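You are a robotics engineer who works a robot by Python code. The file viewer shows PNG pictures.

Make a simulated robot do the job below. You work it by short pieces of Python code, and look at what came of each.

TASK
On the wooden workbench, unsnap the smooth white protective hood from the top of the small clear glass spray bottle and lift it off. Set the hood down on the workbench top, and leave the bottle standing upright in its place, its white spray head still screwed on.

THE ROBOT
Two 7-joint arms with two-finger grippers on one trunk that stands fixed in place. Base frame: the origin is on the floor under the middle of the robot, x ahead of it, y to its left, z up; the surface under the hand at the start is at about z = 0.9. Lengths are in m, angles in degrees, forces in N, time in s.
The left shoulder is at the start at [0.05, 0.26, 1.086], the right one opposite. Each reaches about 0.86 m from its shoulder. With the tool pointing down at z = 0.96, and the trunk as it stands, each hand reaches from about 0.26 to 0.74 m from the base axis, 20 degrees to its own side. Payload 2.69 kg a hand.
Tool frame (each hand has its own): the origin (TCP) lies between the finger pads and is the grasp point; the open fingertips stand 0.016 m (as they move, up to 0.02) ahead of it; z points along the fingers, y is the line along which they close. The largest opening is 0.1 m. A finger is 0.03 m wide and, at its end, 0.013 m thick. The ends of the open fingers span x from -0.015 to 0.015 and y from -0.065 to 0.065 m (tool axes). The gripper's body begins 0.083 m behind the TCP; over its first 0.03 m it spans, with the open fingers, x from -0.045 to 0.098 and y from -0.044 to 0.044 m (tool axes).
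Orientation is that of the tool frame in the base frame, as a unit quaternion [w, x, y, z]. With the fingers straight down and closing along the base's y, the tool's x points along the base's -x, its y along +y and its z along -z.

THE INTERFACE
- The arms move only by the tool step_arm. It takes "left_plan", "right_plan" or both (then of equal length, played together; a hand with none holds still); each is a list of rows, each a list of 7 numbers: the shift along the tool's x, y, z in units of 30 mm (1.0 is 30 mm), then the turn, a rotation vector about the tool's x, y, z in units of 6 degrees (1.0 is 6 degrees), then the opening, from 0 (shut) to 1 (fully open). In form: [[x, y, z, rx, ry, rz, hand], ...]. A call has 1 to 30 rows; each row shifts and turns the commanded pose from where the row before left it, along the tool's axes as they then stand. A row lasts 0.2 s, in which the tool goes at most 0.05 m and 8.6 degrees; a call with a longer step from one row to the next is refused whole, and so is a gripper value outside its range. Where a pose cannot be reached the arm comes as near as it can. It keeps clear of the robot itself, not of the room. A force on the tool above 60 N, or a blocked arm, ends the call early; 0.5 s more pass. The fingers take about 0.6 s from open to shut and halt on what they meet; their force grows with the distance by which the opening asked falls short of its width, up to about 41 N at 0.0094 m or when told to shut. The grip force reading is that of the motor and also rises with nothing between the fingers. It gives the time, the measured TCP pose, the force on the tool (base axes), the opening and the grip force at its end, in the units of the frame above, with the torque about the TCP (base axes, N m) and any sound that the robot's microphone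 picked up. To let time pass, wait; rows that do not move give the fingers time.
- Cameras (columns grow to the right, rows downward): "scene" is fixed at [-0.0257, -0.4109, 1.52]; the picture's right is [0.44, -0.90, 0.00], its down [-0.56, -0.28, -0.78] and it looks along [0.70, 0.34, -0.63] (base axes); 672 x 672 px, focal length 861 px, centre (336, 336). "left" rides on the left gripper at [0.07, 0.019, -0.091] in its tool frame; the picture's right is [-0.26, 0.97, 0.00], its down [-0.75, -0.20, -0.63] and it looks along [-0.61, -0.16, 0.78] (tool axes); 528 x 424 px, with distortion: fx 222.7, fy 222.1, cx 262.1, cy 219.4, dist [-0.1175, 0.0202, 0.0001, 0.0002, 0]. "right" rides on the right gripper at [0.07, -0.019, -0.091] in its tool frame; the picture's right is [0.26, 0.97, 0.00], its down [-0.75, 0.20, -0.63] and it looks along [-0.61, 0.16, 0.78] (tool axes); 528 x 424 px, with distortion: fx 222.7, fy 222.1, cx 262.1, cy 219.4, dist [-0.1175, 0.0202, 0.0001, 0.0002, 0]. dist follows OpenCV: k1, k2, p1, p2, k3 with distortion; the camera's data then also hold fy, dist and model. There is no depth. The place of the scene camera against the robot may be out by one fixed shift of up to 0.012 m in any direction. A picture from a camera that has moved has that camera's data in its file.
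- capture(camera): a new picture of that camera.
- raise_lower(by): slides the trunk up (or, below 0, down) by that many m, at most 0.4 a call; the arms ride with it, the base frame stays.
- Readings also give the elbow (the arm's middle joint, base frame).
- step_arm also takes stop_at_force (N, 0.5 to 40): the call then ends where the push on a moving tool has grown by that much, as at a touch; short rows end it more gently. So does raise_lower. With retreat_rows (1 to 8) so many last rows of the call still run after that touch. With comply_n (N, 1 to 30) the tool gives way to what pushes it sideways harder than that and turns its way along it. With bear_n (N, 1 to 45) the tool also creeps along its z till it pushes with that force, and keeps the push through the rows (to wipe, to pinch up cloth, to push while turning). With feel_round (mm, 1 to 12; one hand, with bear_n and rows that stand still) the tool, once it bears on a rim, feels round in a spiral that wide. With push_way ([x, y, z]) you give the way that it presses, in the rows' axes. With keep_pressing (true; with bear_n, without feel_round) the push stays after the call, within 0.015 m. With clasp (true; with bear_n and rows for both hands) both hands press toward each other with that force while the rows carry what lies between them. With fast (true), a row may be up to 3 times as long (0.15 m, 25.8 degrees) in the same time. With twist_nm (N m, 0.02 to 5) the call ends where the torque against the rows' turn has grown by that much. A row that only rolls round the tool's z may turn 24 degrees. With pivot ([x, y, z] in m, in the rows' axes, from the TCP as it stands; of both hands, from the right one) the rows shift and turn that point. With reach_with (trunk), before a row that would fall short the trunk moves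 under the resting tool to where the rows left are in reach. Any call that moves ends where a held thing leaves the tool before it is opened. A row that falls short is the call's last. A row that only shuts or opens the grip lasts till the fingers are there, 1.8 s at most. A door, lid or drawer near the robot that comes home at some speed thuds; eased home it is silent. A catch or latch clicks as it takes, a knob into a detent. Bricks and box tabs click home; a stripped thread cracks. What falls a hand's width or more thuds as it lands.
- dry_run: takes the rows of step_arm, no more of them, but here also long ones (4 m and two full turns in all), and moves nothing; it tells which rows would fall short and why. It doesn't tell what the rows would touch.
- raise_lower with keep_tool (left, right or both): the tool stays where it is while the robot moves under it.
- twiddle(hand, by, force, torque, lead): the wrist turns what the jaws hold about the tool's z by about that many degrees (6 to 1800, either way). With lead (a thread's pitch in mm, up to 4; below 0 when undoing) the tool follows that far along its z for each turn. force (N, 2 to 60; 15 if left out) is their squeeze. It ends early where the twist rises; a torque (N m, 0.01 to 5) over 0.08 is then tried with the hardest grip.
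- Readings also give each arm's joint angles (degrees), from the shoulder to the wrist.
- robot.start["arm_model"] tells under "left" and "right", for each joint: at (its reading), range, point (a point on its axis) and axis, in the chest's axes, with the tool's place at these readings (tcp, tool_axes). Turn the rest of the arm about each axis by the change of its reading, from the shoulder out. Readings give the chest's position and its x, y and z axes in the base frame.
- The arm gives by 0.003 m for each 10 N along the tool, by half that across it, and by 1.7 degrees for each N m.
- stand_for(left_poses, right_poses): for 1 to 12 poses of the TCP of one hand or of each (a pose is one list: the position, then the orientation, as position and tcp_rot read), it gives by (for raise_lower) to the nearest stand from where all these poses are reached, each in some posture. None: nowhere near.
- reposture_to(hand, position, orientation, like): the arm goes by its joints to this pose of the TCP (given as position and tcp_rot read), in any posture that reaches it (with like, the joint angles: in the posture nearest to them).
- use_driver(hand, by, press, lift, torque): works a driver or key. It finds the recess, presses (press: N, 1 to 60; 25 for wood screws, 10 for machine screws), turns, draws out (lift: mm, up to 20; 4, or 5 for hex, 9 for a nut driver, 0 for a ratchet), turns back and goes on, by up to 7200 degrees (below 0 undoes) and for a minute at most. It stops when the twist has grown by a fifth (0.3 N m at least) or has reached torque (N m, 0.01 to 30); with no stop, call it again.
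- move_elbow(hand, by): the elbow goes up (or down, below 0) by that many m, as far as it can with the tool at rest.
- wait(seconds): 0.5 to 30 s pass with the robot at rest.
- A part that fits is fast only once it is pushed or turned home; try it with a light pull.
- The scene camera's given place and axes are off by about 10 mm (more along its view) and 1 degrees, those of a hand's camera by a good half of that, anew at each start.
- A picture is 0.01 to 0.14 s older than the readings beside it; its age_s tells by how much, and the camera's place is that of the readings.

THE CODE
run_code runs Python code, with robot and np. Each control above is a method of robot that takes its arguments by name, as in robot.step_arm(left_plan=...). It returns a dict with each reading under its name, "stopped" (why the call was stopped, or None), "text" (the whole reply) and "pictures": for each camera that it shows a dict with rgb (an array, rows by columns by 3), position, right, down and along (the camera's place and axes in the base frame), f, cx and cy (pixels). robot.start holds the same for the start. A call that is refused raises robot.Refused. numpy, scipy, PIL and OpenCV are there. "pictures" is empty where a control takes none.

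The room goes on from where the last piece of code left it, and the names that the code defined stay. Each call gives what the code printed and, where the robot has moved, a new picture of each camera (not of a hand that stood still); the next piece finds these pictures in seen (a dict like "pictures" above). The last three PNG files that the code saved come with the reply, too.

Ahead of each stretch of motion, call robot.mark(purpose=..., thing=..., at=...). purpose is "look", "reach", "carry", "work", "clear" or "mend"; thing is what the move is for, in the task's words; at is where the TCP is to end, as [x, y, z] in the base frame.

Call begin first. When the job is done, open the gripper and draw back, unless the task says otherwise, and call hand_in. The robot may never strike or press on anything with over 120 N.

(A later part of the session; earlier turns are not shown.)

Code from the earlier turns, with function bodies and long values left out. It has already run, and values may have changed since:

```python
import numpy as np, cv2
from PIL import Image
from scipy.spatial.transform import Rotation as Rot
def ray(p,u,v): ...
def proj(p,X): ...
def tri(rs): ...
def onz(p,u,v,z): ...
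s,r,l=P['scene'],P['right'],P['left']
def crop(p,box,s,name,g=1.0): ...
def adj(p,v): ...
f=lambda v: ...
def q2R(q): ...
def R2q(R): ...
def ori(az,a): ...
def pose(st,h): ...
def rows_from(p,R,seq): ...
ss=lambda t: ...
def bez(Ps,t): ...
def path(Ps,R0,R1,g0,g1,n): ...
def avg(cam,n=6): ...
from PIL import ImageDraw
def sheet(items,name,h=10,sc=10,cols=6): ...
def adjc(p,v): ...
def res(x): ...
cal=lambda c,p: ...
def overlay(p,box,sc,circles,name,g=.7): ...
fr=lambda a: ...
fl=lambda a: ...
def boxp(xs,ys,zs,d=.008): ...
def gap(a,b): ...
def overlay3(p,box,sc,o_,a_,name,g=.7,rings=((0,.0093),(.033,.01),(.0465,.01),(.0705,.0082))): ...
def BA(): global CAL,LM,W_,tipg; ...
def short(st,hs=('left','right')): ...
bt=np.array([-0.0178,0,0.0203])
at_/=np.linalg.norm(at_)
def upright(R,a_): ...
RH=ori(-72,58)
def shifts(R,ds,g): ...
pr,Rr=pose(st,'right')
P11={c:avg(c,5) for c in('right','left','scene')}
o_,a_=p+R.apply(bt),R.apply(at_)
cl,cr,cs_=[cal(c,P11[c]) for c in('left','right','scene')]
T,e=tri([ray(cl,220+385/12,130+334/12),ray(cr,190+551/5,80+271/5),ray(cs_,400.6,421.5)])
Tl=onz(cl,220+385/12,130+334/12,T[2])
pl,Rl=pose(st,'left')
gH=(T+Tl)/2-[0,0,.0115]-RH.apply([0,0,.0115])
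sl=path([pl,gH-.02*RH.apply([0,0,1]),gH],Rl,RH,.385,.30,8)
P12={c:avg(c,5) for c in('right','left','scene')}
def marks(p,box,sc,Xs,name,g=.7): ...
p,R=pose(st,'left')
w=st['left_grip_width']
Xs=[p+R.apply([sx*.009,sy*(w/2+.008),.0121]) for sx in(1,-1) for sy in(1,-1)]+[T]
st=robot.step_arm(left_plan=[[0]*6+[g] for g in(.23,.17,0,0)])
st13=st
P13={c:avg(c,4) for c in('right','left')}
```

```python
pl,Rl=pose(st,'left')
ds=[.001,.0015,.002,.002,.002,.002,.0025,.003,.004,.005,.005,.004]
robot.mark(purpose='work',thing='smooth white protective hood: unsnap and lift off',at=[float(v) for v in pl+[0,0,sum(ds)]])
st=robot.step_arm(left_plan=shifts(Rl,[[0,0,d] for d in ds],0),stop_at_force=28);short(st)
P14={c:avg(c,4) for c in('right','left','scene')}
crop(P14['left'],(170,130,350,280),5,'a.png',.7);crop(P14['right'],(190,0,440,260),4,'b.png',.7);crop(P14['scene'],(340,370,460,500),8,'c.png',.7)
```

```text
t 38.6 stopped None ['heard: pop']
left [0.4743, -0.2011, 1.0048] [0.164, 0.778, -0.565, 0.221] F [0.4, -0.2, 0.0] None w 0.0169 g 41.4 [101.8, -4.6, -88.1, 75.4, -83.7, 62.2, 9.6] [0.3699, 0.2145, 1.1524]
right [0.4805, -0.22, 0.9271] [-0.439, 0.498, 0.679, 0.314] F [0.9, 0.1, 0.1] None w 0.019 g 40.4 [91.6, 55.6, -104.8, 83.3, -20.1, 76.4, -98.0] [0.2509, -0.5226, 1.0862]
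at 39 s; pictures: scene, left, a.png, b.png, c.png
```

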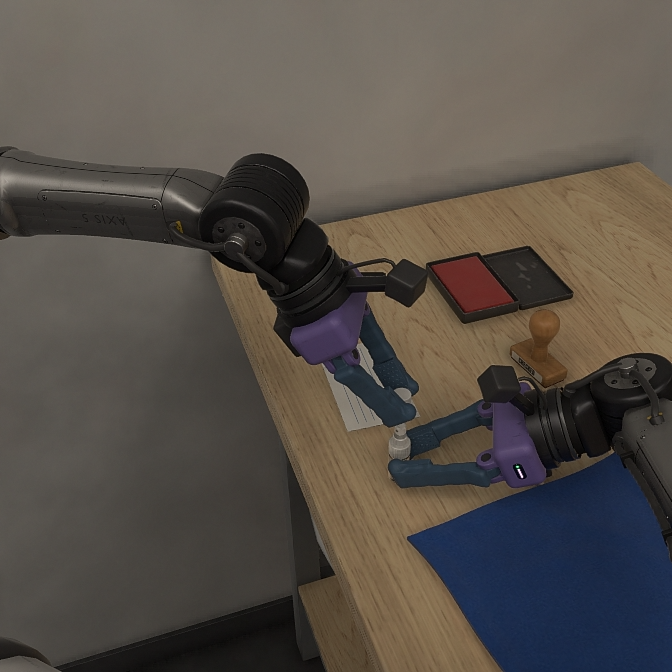

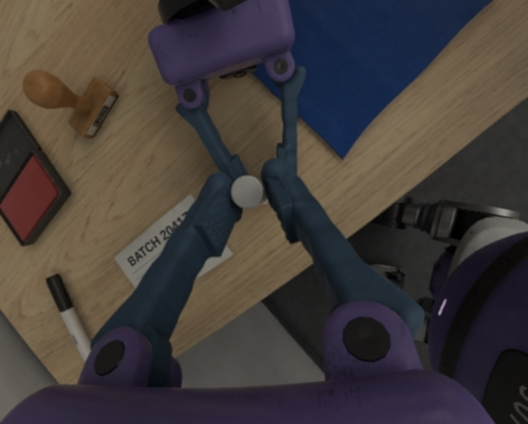

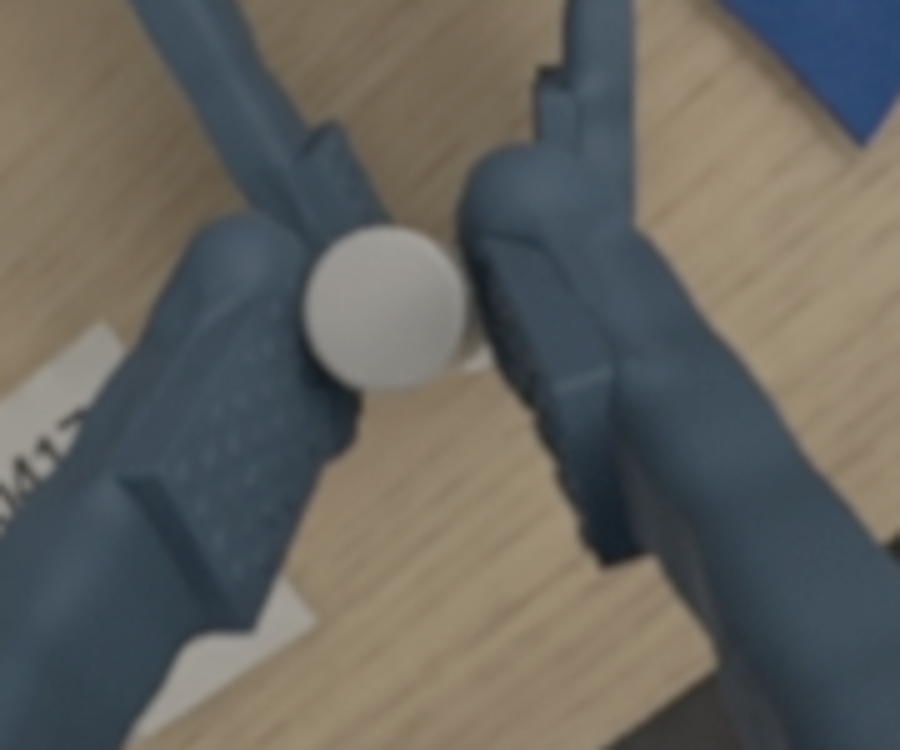

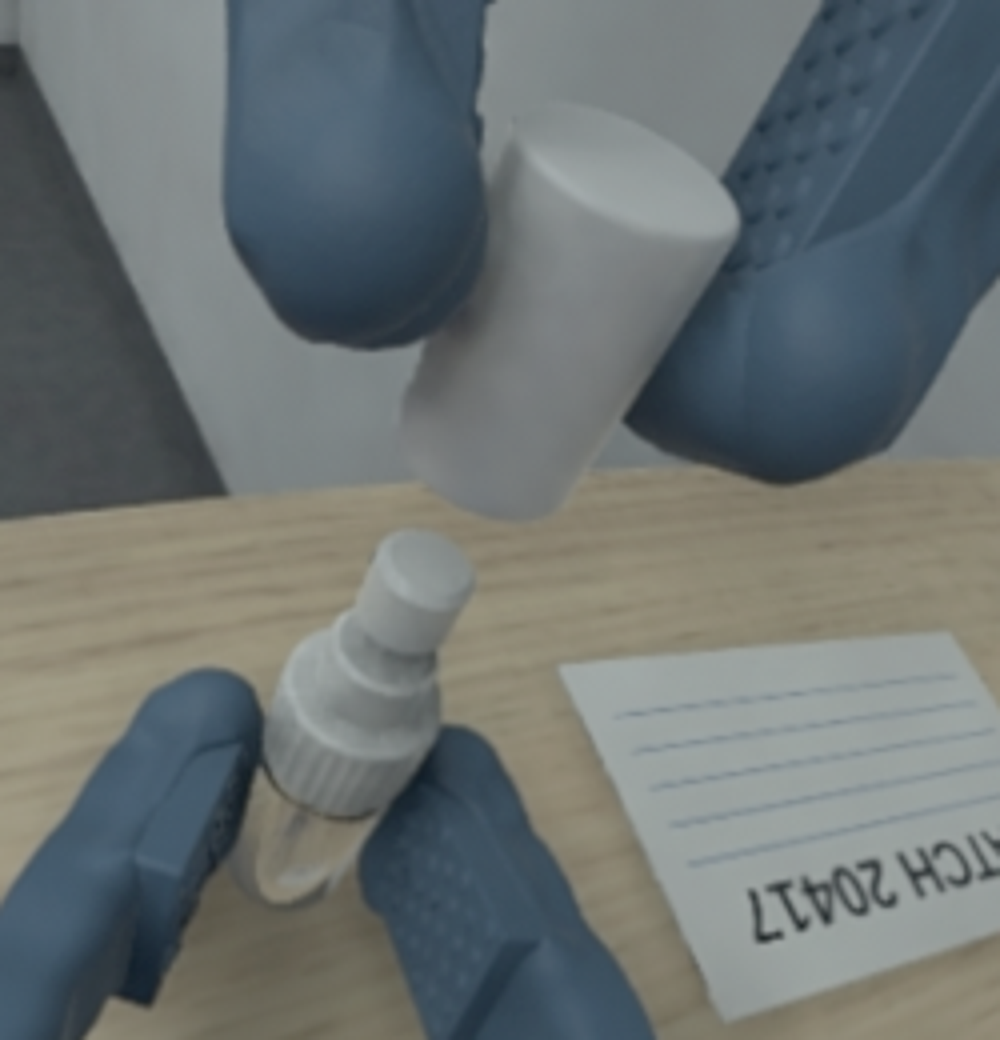

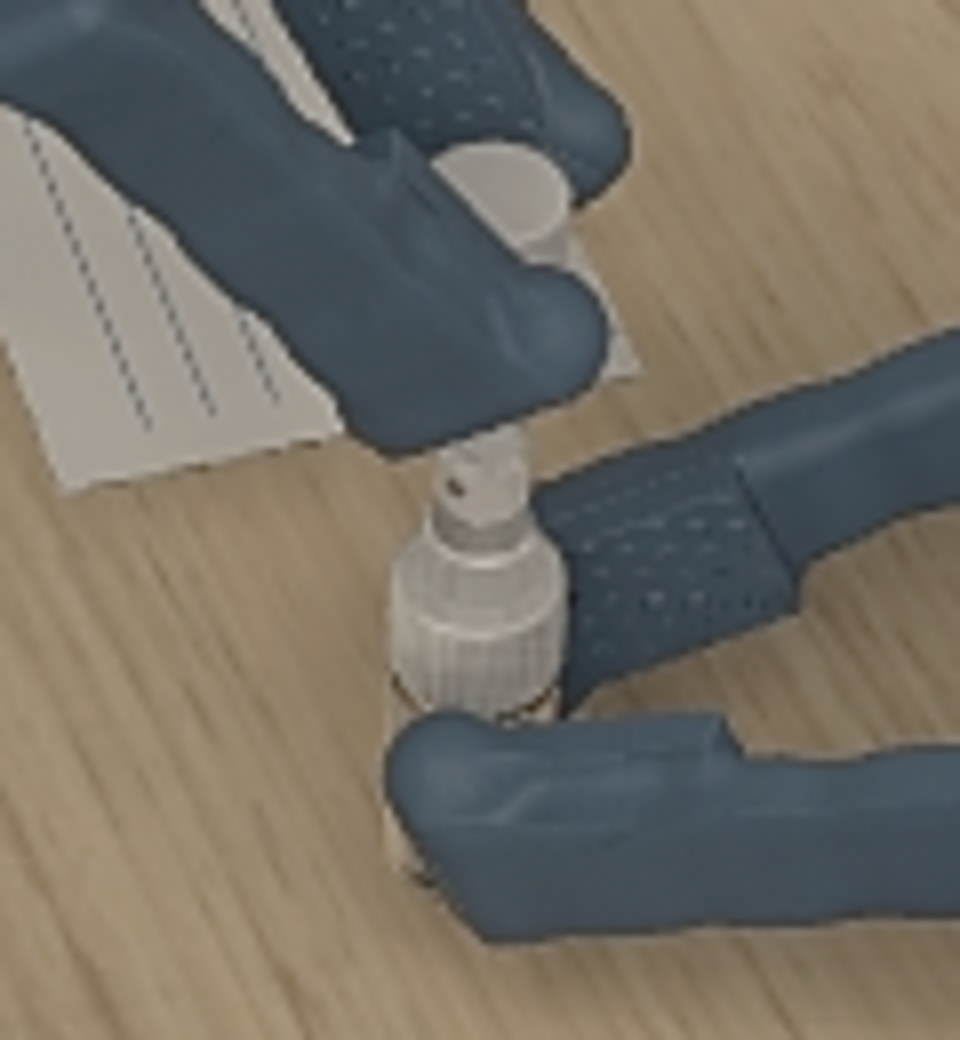

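```python
p13,R13=pose(st13,'left')
hb=R13.inv().apply(T-[0,0,.024]-p13); hb[1]=0; ha=R13.inv().apply([0,0,1]); print(hb,ha)
pl,Rl=pose(st,'left')
RD=Rot.from_euler('z',16,degrees=True)*R13
D=np.array([.597,-.217,.9015]); gD=D-RD.apply(hb); preD=gD+[0,0,.008]
sl=path([pl,pl+[.04,0,.008],preD+[0,0,.08],preD],Rl,RD,0,0,11)
print(gD,[round(float(gap(a,pose(st,'right'))),3) for a in sl])
LP=rows_from(pl,Rl,sl)
d=robot.dry_run(left_plan=LP+shifts(RD,[[0,0,-.012]],0));print(d['text']);assert d['text'].startswith('every')
robot.mark(purpose='carry',thing='smooth white protective hood',at=[float(v) for v in gD])
st=robot.step_arm(left_plan=LP);short(st)
assert st['stopped'] is None and st['left_grip_width']>.015
pl,Rl=pose(st,'left')
st=robot.step_arm(left_plan=shifts(Rl,[[0,0,-d] for d in(.003,.002,.0015,.001,.0007,.0007,.0007,.0007,.0007,.0007)],0),stop_at_force=2.5);short(st)
P15={c:avg(c,4) for c in('right','left','scene')}
crop(P15['left'],(170,130,350,280),5,'a.png',.7);crop(P15['right'],(340,180,500,340),6,'b.png',.7);crop(P15['scene'],(400,340,520,450),8,'c.png',.7)
```

```text
[-0.00622353  0.          0.02369557] [ 0.52943035  0.002767   -0.8483489 ]
[ 0.59299313 -0.21093897  0.92489704] [0.039, 0.039, 0.038, 0.033, 0.026, 0.017, 0.014, 0.022, 0.024, 0.024, 0.023]
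every row is in reach
t 41.2 stopped None []
left [0.5926, -0.2115, 0.9351] [0.129, 0.848, -0.451, 0.245] F [0.2, 0.3, 0.3] None w 0.0169 g 40.5 [94.2, -16.0, -93.3, 45.3, -87.2, 57.7, 6.0] [0.36, 0.1499, 1.1069]
right [0.4805, -0.22, 0.9271] [-0.439, 0.498, 0.679, 0.314] F [-0.8, -0.2, -0.3] None w 0.019 g 41.3 [91.6, 55.6, -104.8, 83.3, -20.1, 76.4, -98.0] [0.2509, -0.5226, 1.0862]
t 44.2 stopped stopped in row 10 (left hand): the force on the tool changed by as much as was asked; the commanded pose now lies on the row's line, as far along as the tool got ["stopped in row 10 (left hand): the force on the tool changed by as much as was asked; the commanded pose now lies on the row's line, as far along as the tool got"]
left [0.594, -0.2094, 0.9236] [0.128, 0.848, -0.452, 0.243] F [-0.2, -1.0, 0.1] None w 0.0169 g 41.2 [93.2, -16.2, -93.8, 44.9, -87.6, 57.0, 5.7] [0.3591, 0.1496, 1.0998]
right [0.4804, -0.22, 0.9271] [-0.439, 0.498, 0.679, 0.314] F [0.3, -0.4, -0.5] None w 0.019 g 40.5 [91.6, 55.6, -104.8, 83.3, -20.1, 76.4, -98.0] [0.2509, -0.5226, 1.0862]
at 44 s; pictures: scene, left, a.png, b.png, c.png
```

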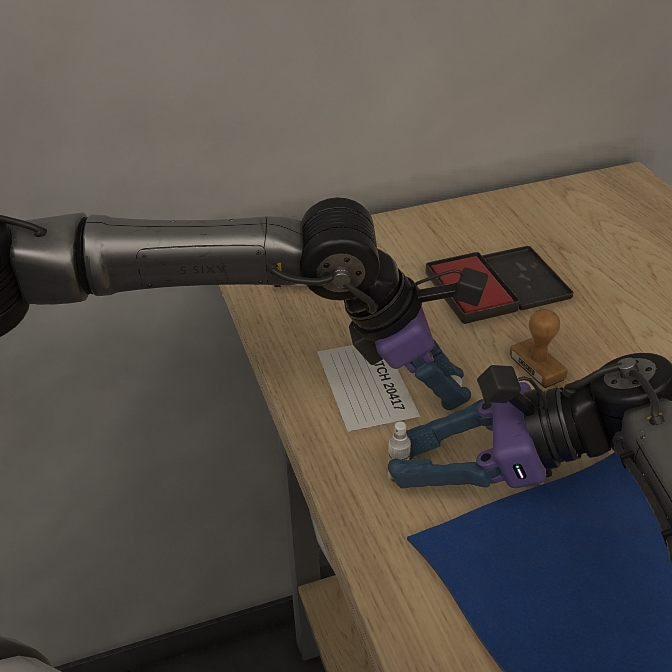

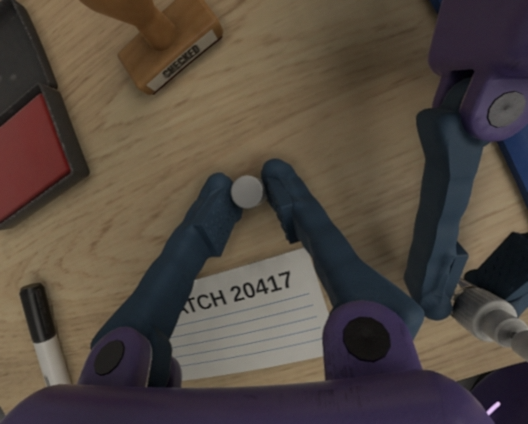

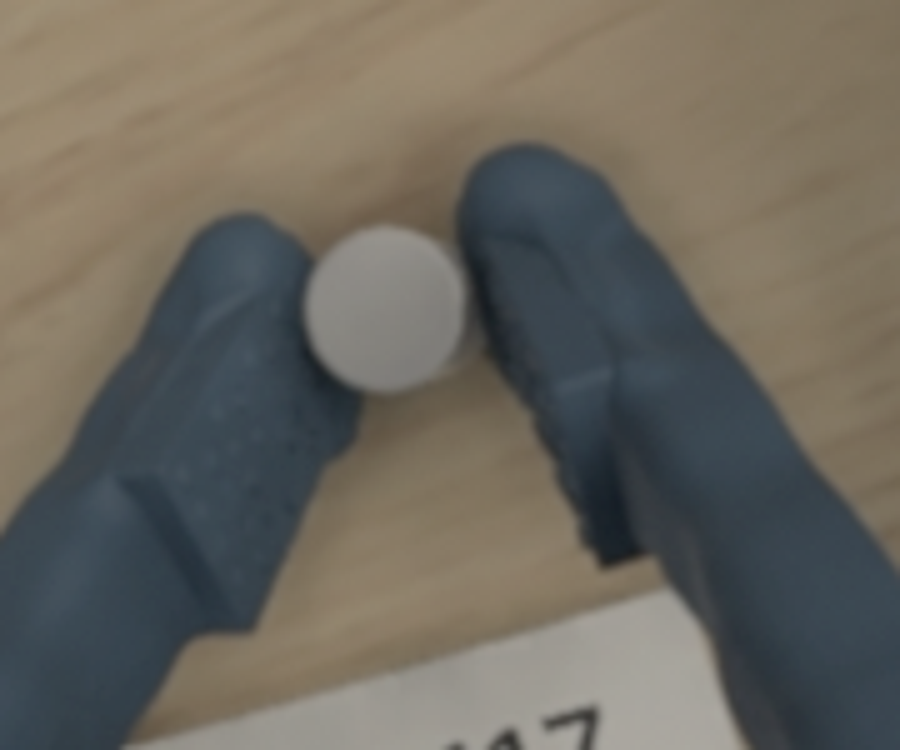

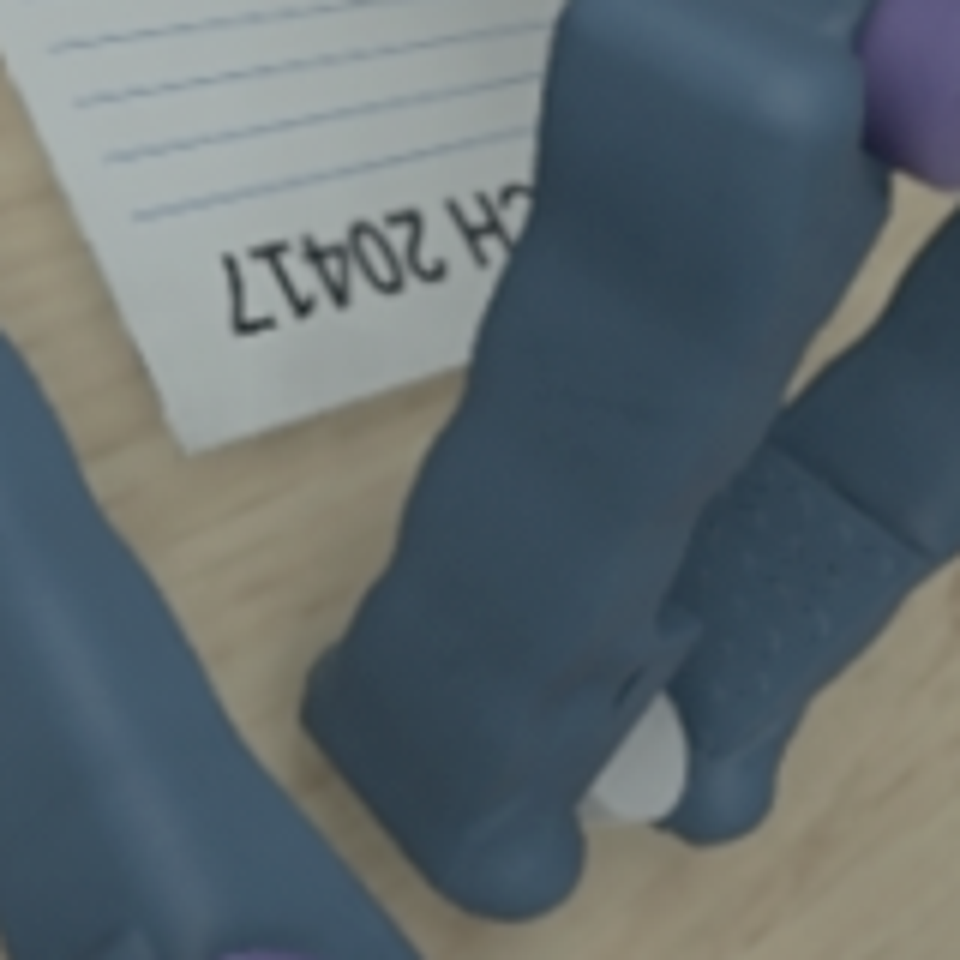

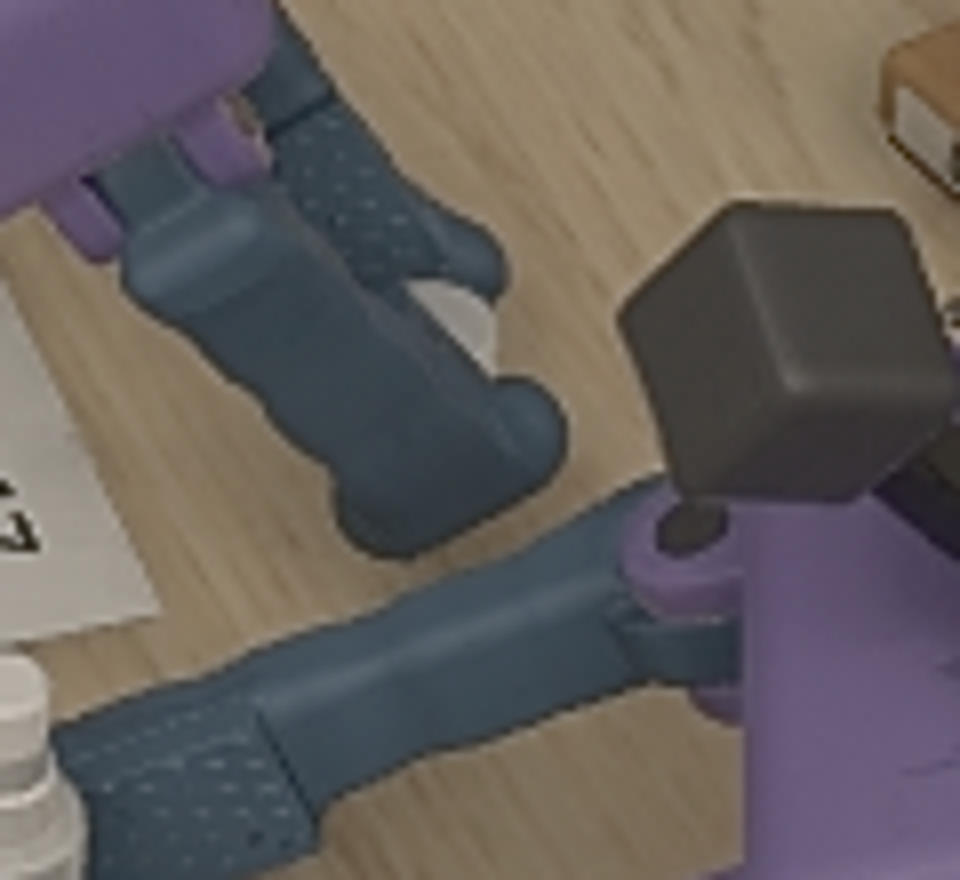

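```python
pl,Rl=pose(st,'left');pr,Rr=pose(st,'right')
eL=pl-.08*Rl.apply([0,0,1])+[-.02,.05,.05]; eR=pr-.08*Rr.apply([0,0,1])+[-.02,-.02,.07]
robot.mark(purpose='clear',thing='white hood (left hand) and glass spray bottle (right hand)',at=[float(v) for v in eL])
st=robot.step_arm(left_plan=[[0]*6+[g] for g in(.21,.36)],right_plan=[[0]*6+[g] for g in(.23,.38)]);short(st)
```

```text
t 45.1 stopped None []
left [0.5939, -0.2094, 0.9236] [0.128, 0.848, -0.452, 0.243] F [-0.7, -0.6, -0.2] [0.39, -0.02, 0.06] w 0.0359 g 0.1 [93.2, -16.2, -93.8, 44.9, -87.6, 57.0, 5.7] [0.3591, 0.1496, 1.0998]
right [0.4804, -0.22, 0.9271] [-0.439, 0.498, 0.679, 0.314] F [-0.1, 1.0, -0.2] [0.09, -0.27, 0.1] w 0.0376 g 0.1 [91.6, 55.7, -104.8, 83.4, -20.1, 76.4, -98.0] [0.2509, -0.5226, 1.0862]
at 45 s; pictures: scene, right, left
```

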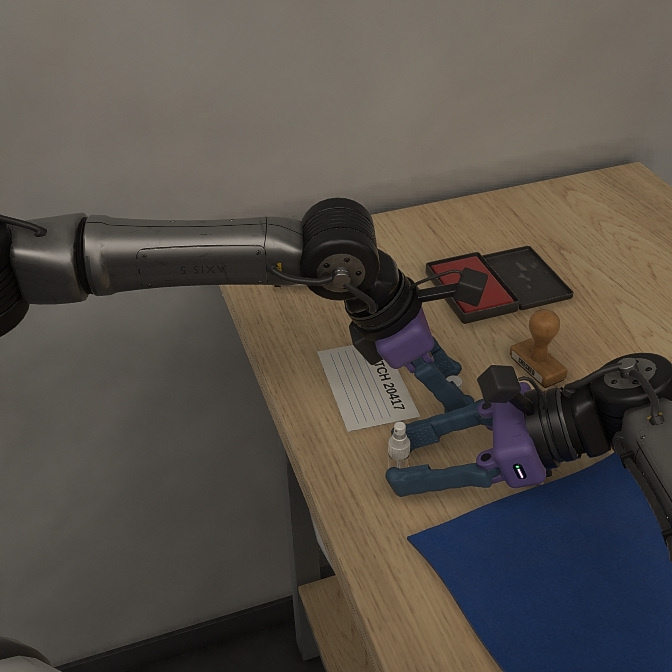

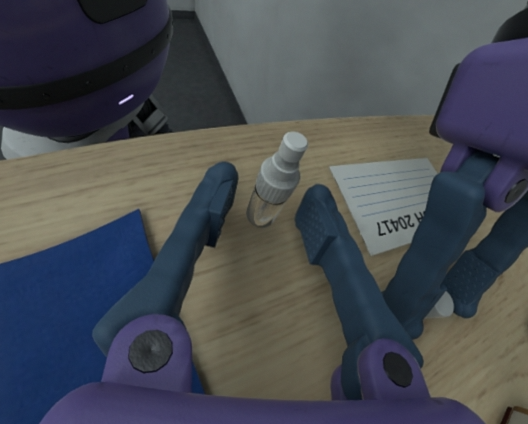

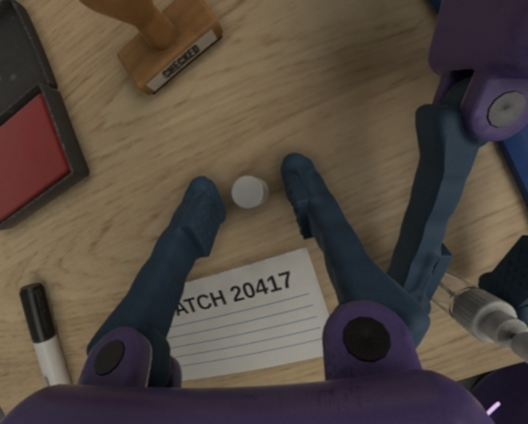

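```python
pl,Rl=pose(st,'left');pr,Rr=pose(st,'right')
sl=path([pl,pl-.08*Rl.apply([0,0,1]),eL],Rl,Rl,.36,.7,10); sr=path([pr,pr-.08*Rr.apply([0,0,1]),eR],Rr,Rr,.38,.7,10)
print([round(float(gap(a,b)),3) for a,b in zip(sl,sr)])
LP,RP=rows_from(pl,Rl,sl),rows_from(pr,Rr,sr)
d=robot.dry_run(left_plan=LP,right_plan=RP);print(d['text']);assert d['text'].startswith('every')
st=robot.step_arm(left_plan=LP,right_plan=RP);short(st)
PF={c:avg(c,4) for c in('right','scene')}
crop(PF['scene'],(360,350,500,500),7,'a.png',.75)
Image.fromarray(np.hstack([s['rgb'],PF['scene']['rgb']])).save('b.png')
```

```text
[0.024, 0.024, 0.024, 0.031, 0.039, 0.056, 0.075, 0.091, 0.102, 0.106]
every row is in reach
t 47.5 stopped None []
left [0.55, -0.1243, 1.0419] [0.128, 0.849, -0.45, 0.247] F [0.7, 0.3, -0.1] None w 0.0691 g 0.1 [105.7, 3.5, -88.8, 74.0, -84.8, 65.3, 17.1] [0.3673, 0.2585, 1.1759]
right [0.4834, -0.3096, 1.0303] [-0.438, 0.496, 0.681, 0.314] F [0.6, 0.8, 0.1] None w 0.0695 g 0.1 [101.8, 60.6, -102.4, 74.3, -18.8, 94.7, -92.2] [0.2297, -0.5366, 1.1177]
at 48 s; pictures: scene, right, left, a.png, b.png
```

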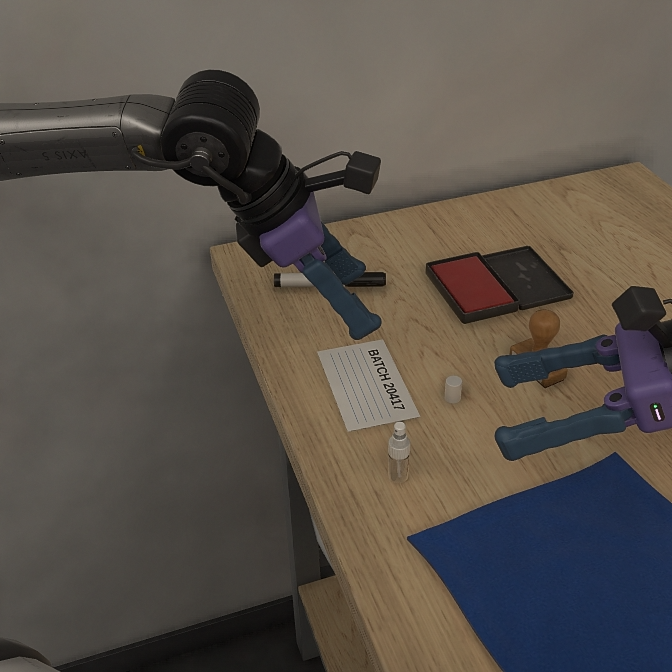

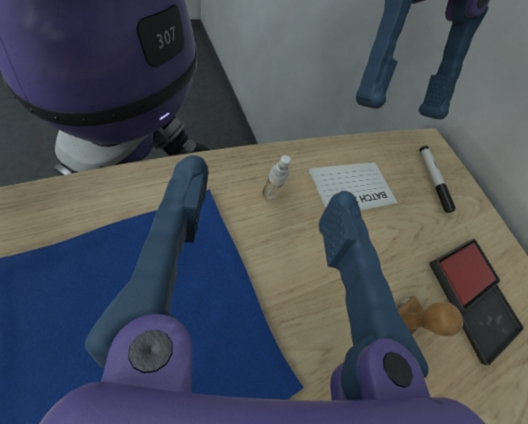

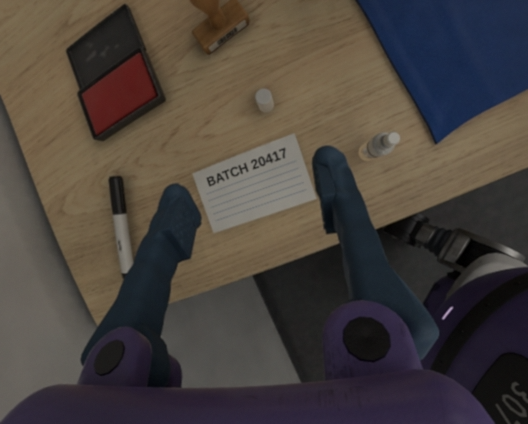

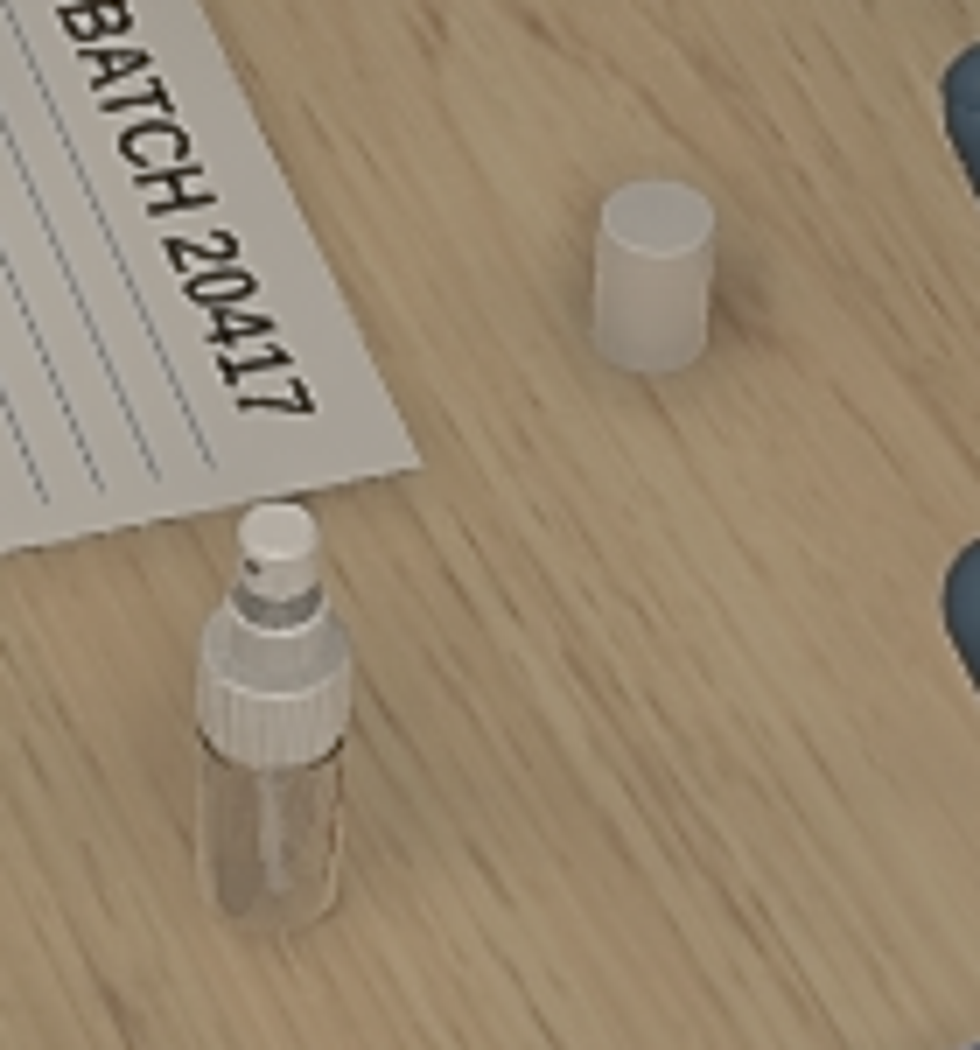

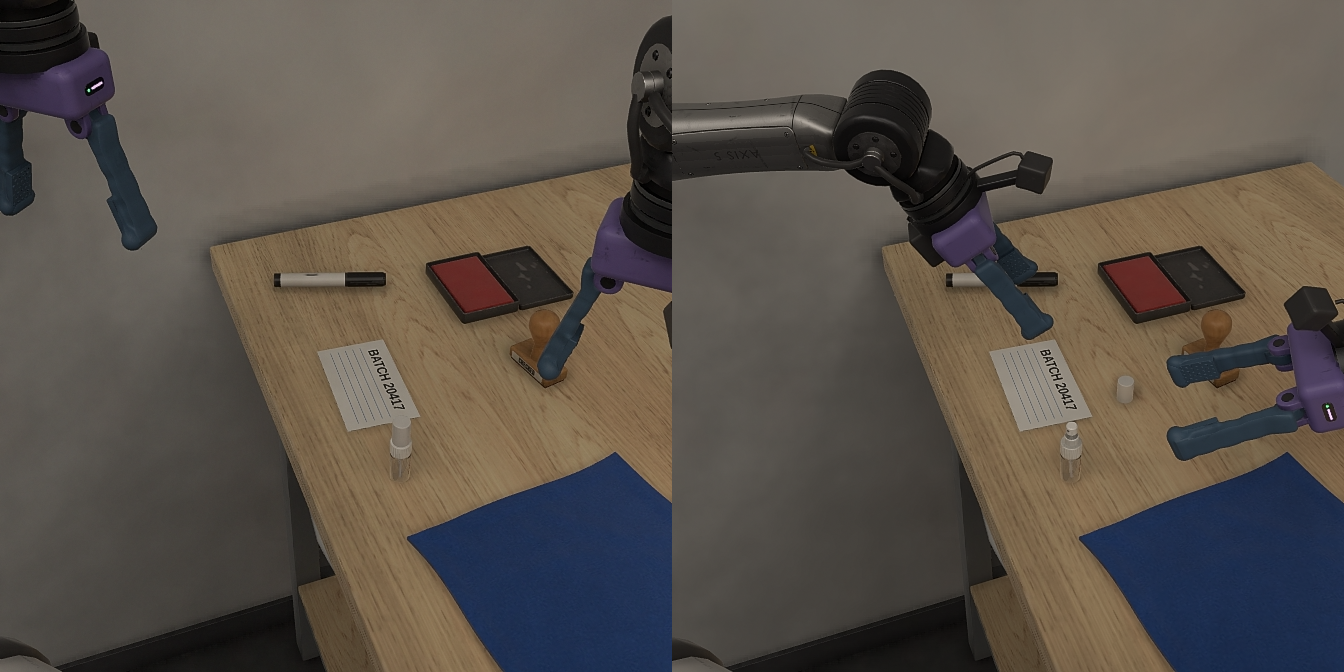

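Request:
hand_in()

```text
Handed in.
```

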